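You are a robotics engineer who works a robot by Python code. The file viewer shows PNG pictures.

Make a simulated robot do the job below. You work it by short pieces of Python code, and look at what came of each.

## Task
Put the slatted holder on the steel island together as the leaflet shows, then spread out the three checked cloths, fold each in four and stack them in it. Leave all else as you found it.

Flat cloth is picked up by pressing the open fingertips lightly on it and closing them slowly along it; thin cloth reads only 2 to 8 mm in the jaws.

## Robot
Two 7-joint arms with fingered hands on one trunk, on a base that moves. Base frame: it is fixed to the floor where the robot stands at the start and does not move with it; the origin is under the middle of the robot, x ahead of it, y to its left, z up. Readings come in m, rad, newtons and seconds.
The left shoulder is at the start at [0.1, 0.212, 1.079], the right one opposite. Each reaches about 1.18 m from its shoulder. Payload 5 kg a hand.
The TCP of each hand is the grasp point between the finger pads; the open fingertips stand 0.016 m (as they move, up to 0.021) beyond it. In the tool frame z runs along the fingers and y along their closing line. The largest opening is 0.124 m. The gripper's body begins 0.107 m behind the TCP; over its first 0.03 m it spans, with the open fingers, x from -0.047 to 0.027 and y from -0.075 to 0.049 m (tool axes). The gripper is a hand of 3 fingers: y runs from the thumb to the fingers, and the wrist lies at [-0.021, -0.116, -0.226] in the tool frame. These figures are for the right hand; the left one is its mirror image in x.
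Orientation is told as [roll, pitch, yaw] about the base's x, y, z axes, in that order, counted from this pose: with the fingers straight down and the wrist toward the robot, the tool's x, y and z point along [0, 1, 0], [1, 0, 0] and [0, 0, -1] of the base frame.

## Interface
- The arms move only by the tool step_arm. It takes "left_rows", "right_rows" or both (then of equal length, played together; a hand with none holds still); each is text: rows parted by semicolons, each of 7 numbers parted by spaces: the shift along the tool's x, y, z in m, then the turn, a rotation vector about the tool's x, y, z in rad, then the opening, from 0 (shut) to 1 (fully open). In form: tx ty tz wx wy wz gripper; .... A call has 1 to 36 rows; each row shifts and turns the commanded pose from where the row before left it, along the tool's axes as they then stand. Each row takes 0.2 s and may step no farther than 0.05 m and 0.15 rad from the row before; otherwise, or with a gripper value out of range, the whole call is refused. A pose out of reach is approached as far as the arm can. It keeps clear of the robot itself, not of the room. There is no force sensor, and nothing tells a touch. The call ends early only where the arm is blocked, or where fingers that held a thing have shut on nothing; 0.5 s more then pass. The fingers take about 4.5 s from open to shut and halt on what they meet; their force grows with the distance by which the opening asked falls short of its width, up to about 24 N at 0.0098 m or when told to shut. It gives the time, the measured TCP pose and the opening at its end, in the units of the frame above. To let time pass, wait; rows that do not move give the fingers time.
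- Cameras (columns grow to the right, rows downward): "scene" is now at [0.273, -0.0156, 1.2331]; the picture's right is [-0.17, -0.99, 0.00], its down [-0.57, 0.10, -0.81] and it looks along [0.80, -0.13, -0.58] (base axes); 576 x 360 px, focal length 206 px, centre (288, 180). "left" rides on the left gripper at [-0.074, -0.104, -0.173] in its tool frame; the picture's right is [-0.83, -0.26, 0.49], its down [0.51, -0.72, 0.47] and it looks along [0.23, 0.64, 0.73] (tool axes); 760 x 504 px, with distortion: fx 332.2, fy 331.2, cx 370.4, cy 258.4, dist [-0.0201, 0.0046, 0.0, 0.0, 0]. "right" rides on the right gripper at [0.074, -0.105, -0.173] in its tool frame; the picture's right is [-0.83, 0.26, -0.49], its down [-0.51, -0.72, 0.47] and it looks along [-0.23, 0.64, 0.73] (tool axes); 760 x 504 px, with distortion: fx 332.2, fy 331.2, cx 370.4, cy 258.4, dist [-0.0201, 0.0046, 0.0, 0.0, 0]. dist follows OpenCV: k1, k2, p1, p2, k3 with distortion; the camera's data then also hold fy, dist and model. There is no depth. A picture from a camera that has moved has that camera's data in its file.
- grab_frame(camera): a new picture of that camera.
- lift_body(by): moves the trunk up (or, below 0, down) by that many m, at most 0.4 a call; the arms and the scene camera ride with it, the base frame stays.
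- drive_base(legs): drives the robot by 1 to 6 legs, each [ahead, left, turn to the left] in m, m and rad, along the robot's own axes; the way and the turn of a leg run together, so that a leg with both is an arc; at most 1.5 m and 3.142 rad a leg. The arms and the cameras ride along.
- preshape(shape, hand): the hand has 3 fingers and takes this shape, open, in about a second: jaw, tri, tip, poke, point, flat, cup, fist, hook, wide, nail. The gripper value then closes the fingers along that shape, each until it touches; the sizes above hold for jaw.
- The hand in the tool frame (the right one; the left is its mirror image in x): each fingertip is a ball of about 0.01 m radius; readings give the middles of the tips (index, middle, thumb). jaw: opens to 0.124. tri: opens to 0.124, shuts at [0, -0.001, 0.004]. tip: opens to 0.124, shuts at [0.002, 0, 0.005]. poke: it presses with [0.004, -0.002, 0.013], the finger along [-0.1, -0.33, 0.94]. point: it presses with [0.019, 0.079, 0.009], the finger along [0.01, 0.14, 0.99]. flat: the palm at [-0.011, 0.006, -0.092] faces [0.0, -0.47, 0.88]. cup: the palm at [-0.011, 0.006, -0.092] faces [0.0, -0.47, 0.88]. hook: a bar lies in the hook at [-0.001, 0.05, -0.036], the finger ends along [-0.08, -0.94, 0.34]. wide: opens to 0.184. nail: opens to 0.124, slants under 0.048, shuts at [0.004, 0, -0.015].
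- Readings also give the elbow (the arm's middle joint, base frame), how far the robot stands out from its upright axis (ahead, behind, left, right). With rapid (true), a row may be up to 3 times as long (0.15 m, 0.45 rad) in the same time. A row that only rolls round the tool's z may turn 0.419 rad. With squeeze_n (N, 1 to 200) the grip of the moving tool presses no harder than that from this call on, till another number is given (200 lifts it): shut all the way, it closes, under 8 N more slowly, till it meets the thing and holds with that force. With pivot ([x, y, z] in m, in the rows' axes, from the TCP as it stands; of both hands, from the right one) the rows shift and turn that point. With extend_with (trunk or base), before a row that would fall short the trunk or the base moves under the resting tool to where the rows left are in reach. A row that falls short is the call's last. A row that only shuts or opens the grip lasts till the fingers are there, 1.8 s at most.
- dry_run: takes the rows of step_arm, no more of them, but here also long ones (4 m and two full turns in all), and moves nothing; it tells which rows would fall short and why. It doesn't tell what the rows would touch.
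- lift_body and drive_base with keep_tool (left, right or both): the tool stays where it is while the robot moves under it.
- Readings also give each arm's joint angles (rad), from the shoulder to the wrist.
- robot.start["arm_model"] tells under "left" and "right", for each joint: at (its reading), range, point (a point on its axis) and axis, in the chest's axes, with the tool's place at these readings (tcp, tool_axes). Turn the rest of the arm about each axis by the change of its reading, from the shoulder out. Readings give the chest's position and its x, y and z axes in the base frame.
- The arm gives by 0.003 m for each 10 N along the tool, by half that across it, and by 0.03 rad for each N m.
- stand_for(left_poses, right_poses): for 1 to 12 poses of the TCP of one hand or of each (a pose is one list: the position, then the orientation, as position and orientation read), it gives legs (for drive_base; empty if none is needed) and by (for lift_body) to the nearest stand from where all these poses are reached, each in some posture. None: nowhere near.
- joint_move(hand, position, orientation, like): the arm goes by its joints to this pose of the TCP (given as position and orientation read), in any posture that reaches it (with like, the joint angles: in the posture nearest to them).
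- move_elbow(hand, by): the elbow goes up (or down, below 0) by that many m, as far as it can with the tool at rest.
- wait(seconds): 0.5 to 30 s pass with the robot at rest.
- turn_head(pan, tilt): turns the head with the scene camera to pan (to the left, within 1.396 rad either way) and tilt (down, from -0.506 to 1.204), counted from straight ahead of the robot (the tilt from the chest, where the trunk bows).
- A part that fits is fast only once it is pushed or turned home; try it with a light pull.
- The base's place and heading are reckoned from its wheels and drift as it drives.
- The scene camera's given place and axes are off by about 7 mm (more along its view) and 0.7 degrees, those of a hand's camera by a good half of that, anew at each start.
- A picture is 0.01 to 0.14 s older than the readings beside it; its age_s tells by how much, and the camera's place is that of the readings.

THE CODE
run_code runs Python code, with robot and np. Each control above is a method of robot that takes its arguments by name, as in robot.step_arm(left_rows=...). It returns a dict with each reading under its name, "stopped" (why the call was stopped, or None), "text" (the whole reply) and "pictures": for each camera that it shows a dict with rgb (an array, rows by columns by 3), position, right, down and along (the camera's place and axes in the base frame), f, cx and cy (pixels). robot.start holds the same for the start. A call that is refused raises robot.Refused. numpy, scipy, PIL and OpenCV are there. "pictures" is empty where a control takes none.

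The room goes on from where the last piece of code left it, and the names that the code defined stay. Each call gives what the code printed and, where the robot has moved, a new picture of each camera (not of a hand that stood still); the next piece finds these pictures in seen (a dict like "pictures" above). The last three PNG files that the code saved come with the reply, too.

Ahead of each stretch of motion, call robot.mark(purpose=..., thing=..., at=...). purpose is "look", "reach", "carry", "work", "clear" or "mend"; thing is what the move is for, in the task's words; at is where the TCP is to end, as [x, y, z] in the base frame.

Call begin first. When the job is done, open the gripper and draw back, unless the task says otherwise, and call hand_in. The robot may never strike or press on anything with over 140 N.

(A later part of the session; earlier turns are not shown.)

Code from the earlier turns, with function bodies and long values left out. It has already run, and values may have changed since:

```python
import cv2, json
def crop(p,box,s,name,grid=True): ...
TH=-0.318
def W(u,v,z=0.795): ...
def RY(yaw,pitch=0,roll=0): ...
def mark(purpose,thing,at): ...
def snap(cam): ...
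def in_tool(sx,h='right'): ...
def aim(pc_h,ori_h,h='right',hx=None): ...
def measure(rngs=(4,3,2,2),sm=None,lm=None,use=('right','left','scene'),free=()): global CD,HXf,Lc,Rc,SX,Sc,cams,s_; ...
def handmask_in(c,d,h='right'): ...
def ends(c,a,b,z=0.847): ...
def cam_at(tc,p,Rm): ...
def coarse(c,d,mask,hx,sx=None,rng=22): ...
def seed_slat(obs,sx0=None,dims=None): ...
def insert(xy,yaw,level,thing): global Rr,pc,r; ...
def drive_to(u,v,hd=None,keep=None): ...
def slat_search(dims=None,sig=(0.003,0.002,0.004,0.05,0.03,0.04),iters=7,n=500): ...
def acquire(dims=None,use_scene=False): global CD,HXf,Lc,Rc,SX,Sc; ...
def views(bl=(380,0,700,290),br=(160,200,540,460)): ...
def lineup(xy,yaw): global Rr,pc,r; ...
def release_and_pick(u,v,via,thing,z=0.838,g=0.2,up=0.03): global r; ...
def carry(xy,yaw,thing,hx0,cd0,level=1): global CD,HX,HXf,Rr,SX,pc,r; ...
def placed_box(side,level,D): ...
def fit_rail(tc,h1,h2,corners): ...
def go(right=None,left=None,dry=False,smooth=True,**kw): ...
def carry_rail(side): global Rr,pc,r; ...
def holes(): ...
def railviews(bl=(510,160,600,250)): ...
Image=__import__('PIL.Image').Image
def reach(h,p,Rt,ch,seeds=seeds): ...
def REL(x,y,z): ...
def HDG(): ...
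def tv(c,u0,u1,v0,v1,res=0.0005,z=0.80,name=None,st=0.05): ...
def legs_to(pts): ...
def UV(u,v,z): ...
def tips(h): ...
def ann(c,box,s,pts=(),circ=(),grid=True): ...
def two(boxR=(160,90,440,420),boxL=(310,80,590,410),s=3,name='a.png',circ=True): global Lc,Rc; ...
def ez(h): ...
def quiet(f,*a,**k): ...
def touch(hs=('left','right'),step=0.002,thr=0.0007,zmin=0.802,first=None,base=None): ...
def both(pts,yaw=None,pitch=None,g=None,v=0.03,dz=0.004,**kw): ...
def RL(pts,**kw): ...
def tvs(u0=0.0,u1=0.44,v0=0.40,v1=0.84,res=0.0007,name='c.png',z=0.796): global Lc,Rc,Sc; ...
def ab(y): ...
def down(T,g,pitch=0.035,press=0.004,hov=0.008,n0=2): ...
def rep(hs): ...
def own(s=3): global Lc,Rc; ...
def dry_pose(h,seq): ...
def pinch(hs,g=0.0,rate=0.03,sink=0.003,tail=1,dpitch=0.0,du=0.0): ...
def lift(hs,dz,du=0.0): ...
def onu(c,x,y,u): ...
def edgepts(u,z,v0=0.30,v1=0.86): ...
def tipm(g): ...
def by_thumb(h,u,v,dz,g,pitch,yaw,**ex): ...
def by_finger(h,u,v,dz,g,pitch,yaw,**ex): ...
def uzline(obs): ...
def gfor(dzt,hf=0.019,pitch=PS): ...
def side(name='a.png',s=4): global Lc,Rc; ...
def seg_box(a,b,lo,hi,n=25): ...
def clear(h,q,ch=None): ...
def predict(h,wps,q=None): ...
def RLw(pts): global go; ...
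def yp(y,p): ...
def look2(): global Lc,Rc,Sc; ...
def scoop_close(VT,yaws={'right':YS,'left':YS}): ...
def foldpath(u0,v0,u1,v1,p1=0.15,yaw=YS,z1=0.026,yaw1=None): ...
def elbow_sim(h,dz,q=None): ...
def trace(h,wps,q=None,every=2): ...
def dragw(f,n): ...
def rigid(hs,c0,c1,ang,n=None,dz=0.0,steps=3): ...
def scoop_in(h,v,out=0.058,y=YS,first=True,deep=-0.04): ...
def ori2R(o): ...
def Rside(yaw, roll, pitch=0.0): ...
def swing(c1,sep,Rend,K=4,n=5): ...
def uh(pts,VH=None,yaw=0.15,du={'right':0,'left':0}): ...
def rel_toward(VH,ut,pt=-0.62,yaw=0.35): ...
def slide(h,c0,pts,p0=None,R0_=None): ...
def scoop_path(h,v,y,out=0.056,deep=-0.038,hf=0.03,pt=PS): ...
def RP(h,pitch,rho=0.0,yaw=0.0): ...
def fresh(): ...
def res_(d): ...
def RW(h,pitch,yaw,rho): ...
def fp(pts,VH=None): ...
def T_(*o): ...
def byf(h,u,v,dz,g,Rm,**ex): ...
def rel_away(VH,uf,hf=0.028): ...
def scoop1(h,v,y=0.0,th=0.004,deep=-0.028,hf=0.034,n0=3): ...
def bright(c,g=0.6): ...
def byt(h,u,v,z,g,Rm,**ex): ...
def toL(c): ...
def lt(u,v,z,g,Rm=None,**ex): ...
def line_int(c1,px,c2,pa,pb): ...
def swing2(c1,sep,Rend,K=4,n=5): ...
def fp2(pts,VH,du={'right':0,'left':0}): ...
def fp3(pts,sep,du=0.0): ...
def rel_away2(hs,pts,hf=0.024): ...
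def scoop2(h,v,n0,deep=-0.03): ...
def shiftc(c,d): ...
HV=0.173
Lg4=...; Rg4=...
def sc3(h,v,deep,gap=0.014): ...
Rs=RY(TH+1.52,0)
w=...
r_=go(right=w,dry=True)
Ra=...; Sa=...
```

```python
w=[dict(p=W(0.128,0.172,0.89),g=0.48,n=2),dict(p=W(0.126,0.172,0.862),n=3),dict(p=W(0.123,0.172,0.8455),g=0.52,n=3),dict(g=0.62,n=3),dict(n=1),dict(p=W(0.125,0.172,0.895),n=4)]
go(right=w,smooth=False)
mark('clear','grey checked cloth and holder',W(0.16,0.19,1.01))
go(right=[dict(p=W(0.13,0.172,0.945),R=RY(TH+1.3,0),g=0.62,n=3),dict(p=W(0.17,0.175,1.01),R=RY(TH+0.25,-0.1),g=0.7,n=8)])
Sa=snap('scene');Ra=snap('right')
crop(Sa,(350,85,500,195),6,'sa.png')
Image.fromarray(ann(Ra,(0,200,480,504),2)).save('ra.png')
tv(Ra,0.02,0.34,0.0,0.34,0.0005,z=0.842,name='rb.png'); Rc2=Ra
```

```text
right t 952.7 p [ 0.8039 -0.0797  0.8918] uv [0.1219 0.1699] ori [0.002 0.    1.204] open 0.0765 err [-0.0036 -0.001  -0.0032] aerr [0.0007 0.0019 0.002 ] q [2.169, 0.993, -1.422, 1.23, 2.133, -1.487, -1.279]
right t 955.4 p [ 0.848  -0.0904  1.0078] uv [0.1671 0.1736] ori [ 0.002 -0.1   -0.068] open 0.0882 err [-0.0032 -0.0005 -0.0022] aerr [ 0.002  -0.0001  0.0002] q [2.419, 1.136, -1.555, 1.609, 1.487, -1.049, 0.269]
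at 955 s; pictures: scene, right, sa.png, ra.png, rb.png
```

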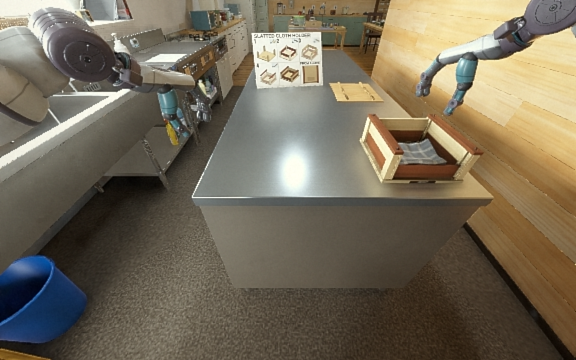

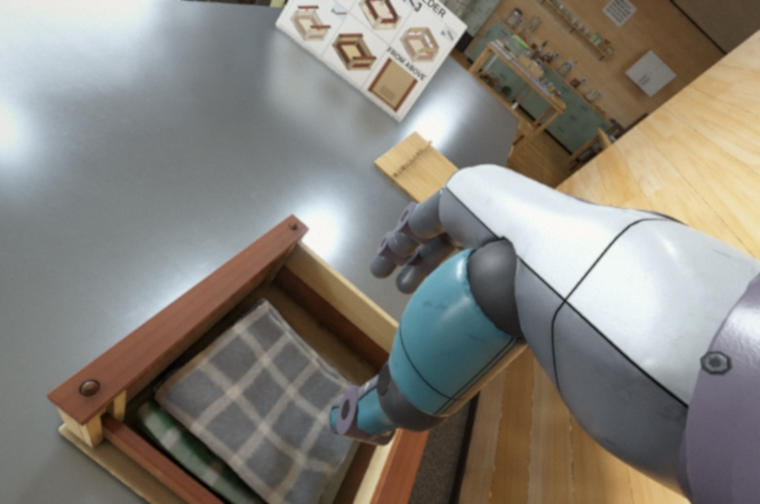

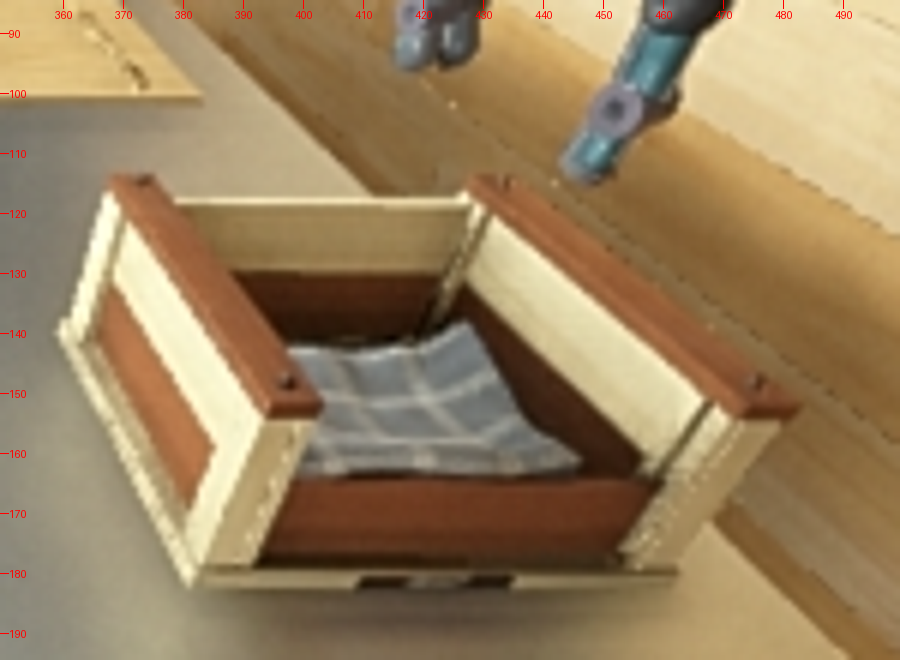

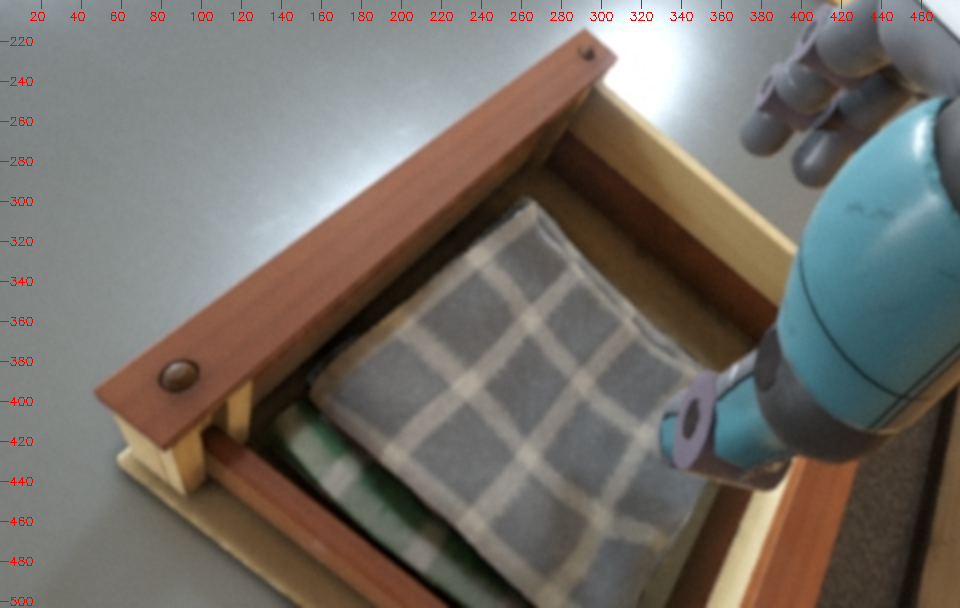

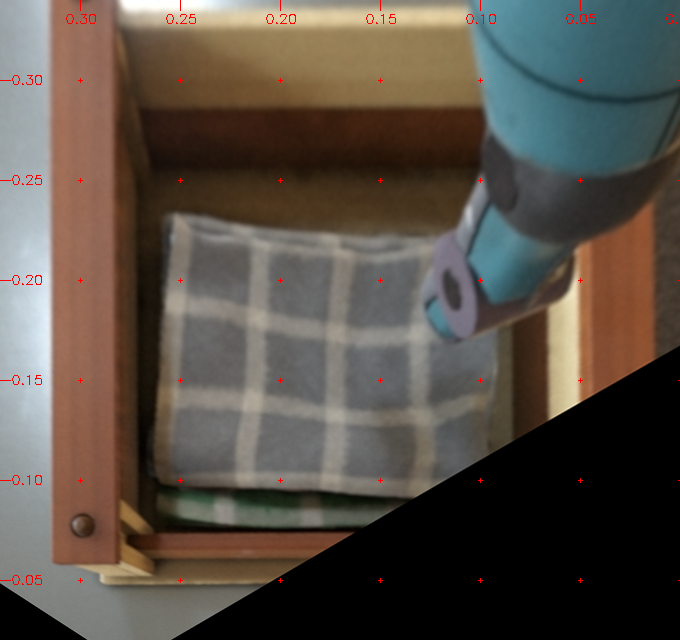

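```python
def rect(c,q,wh=(900,720)):
    # undistort corners, then warp
    K=np.array([[332.2,0,370.4],[0,331.2,258.4],[0,0,1]]);D=np.array([-0.0201,0.0046,0,0,0.])
    im=cv2.undistort(c['rgb'],K,D); qq=cv2.undistortPoints(np.float32(q).reshape(-1,1,2),K,D,P=K).reshape(-1,2)
    M=cv2.getPerspectiveTransform(np.float32(qq),np.float32([[0,0],[wh[0],0],[wh[0],wh[1]],[0,wh[1]]]))
    return cv2.warpPerspective(im,M,wh,flags=cv2.INTER_CUBIC)
Image.fromarray(ann(Rg4,(330,0,600,190),3,grid=False)).save('ra.png')
Image.fromarray(ann(Lg4,(0,75,280,250),3,grid=False)).save('rb.png')
import os; print([f for f in os.listdir('.') if 'leaf' in f.lower()])
```

```text
['leaf.png']
at 955 s; pictures: ra.png, rb.png
```

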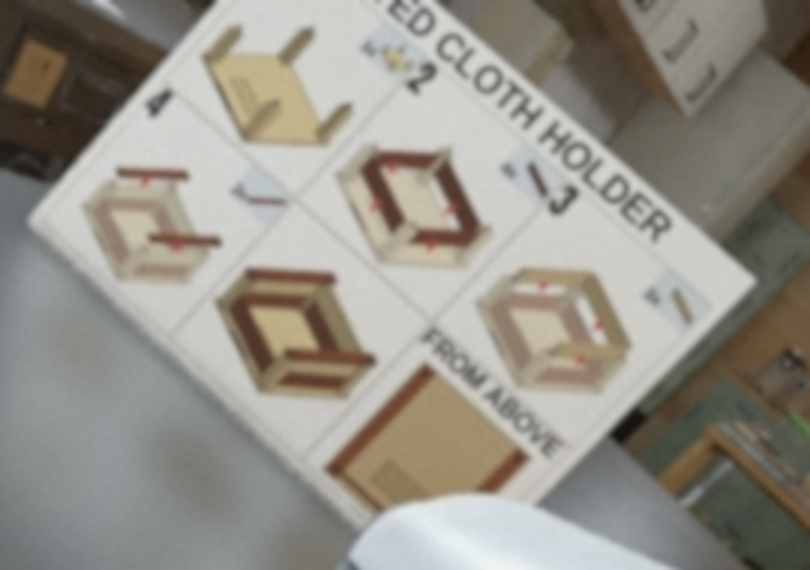

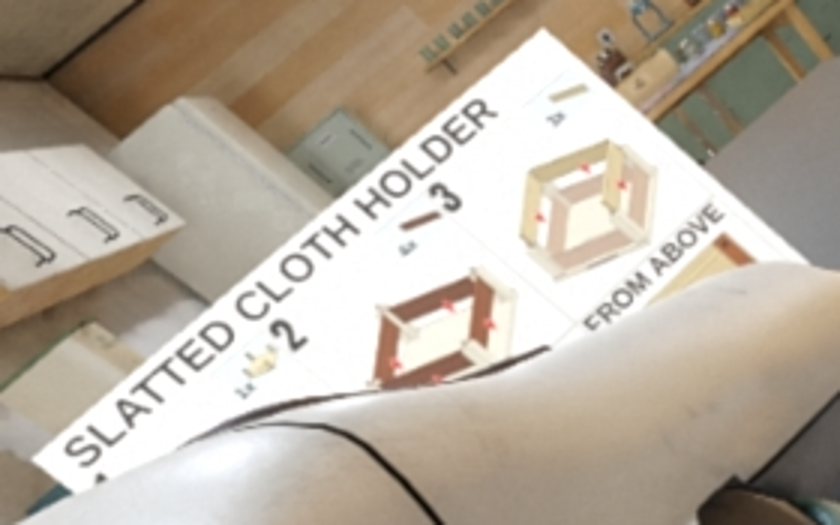

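```python
mark('clear','holder with the three cloths',W(-0.06,0.25,1.03))
wr=[dict(p=W(-0.06,0.25,1.03),R=RY(TH+0.1,-0.1),g=1.0,n=10),dict(n=2)]
wl=[dict(p=W(-0.05,0.85,1.02),R=RY(TH-0.2,-0.1),g=1.0,n=10),dict(n=2)]
r_=go(right=wr,left=wl,dry=True)
if 'every row' in r_['text']:
    go(right=wr,left=wl)
    Sa=snap('scene');Ra=snap('right')
    crop(Sa,(350,85,500,195),6,'sa.png')
    Image.fromarray(ann(Ra,(180,60,520,360),3,grid=False)).save('ra.png')
```

```text
12 every row is in reach
right t 958.3 p [0.6523 0.052  1.0267] uv [-0.0633  0.2476] ori [ 0.    -0.098 -0.213] open 0.1177 err [-0.0039 -0.0012 -0.0033] aerr [0.0004 0.002  0.005 ] q [2.525, 1.417, -1.496, 2.281, 1.339, -1.302, 0.805]
left t 958.3 p [0.853  0.6182 1.0183] uv [-0.0497  0.8482] ori [-0.003 -0.108 -0.517] open 0.117 err [-0.0003 -0.0018 -0.0017] aerr [-0.0066 -0.0055  0.0007] q [2.131, 1.279, -1.091, 2.285, 1.283, -1.361, 0.81]
at 959 s; pictures: scene, right, left, sa.png, ra.png
```

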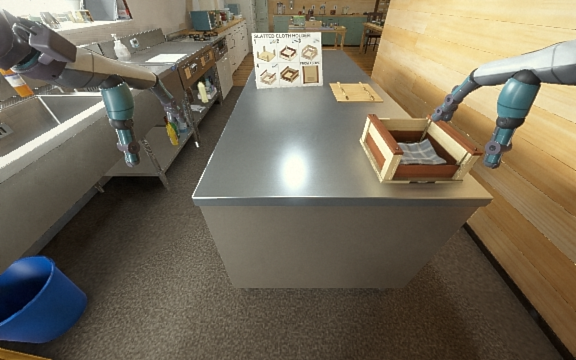

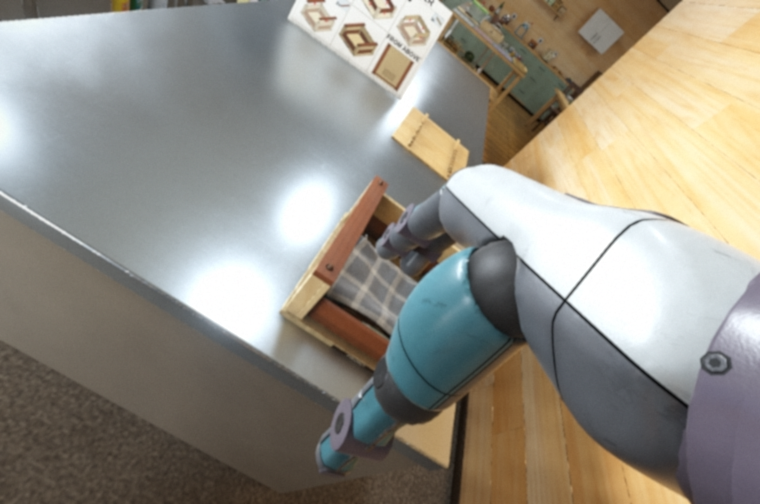

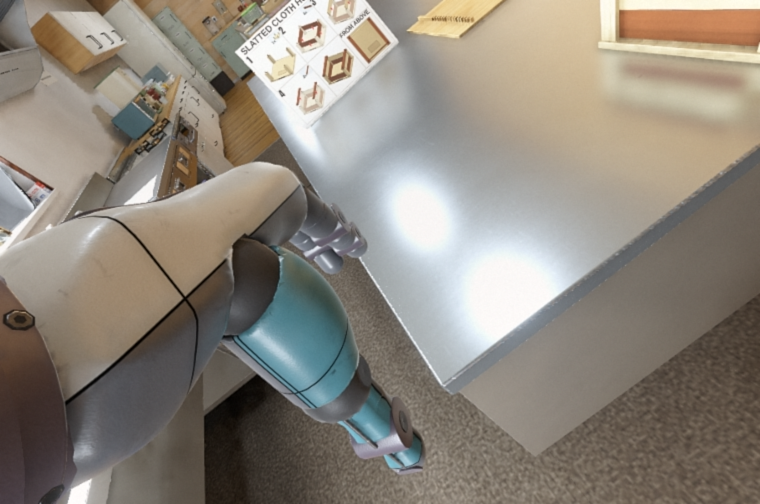

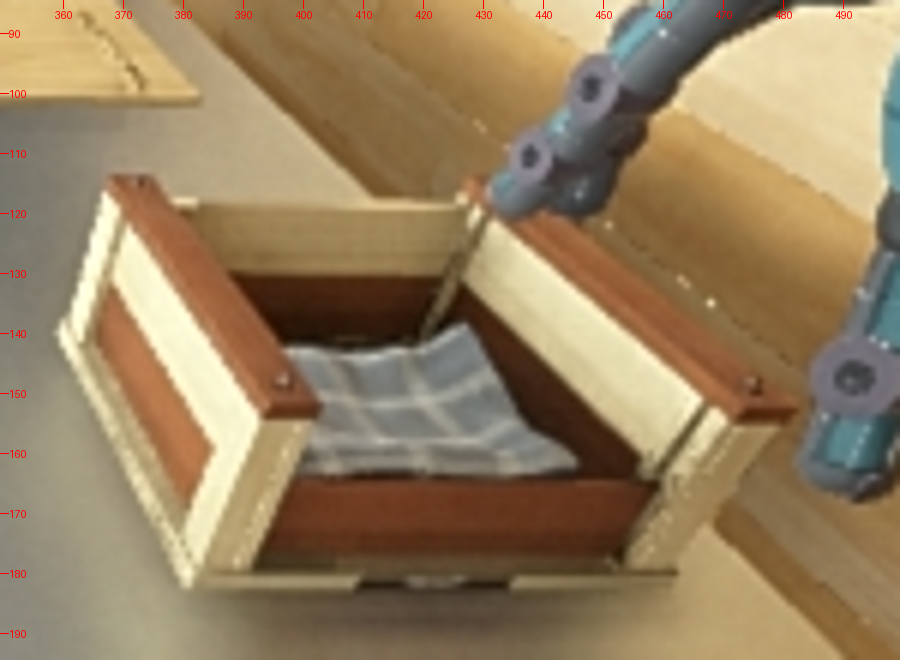

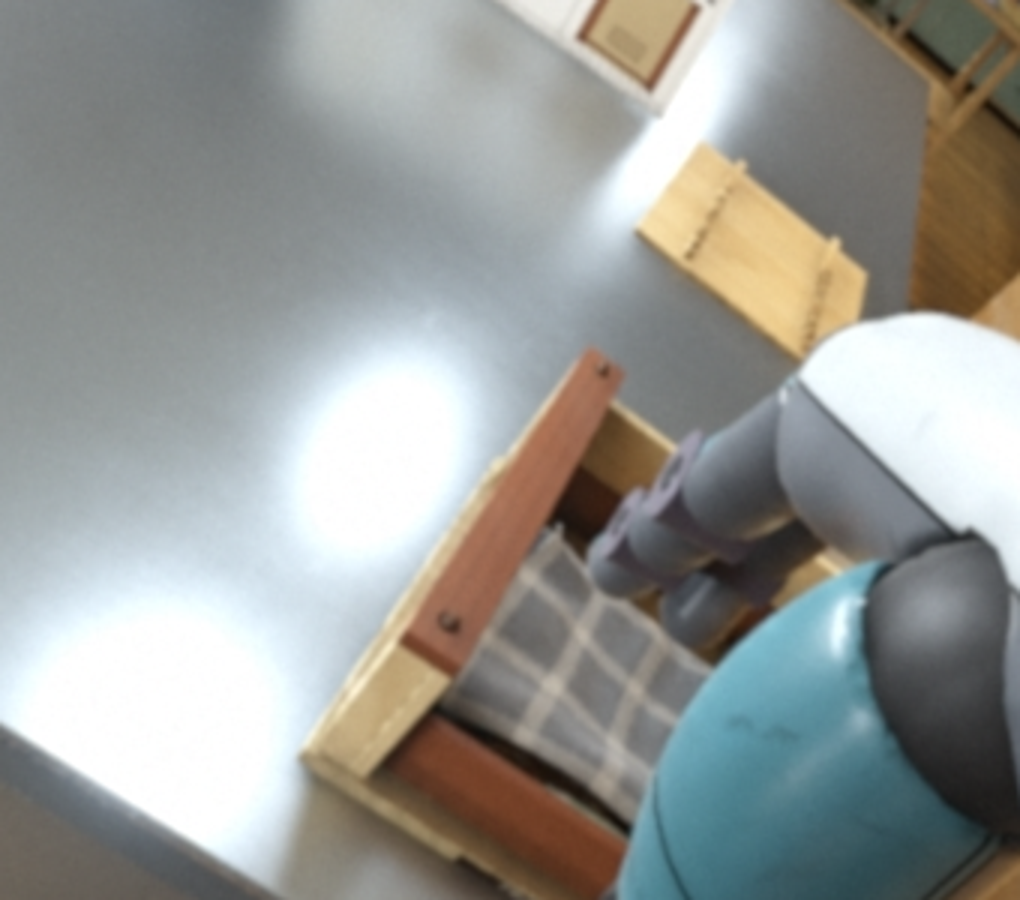

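Request:
hand_in()

```text
Handed in.
```

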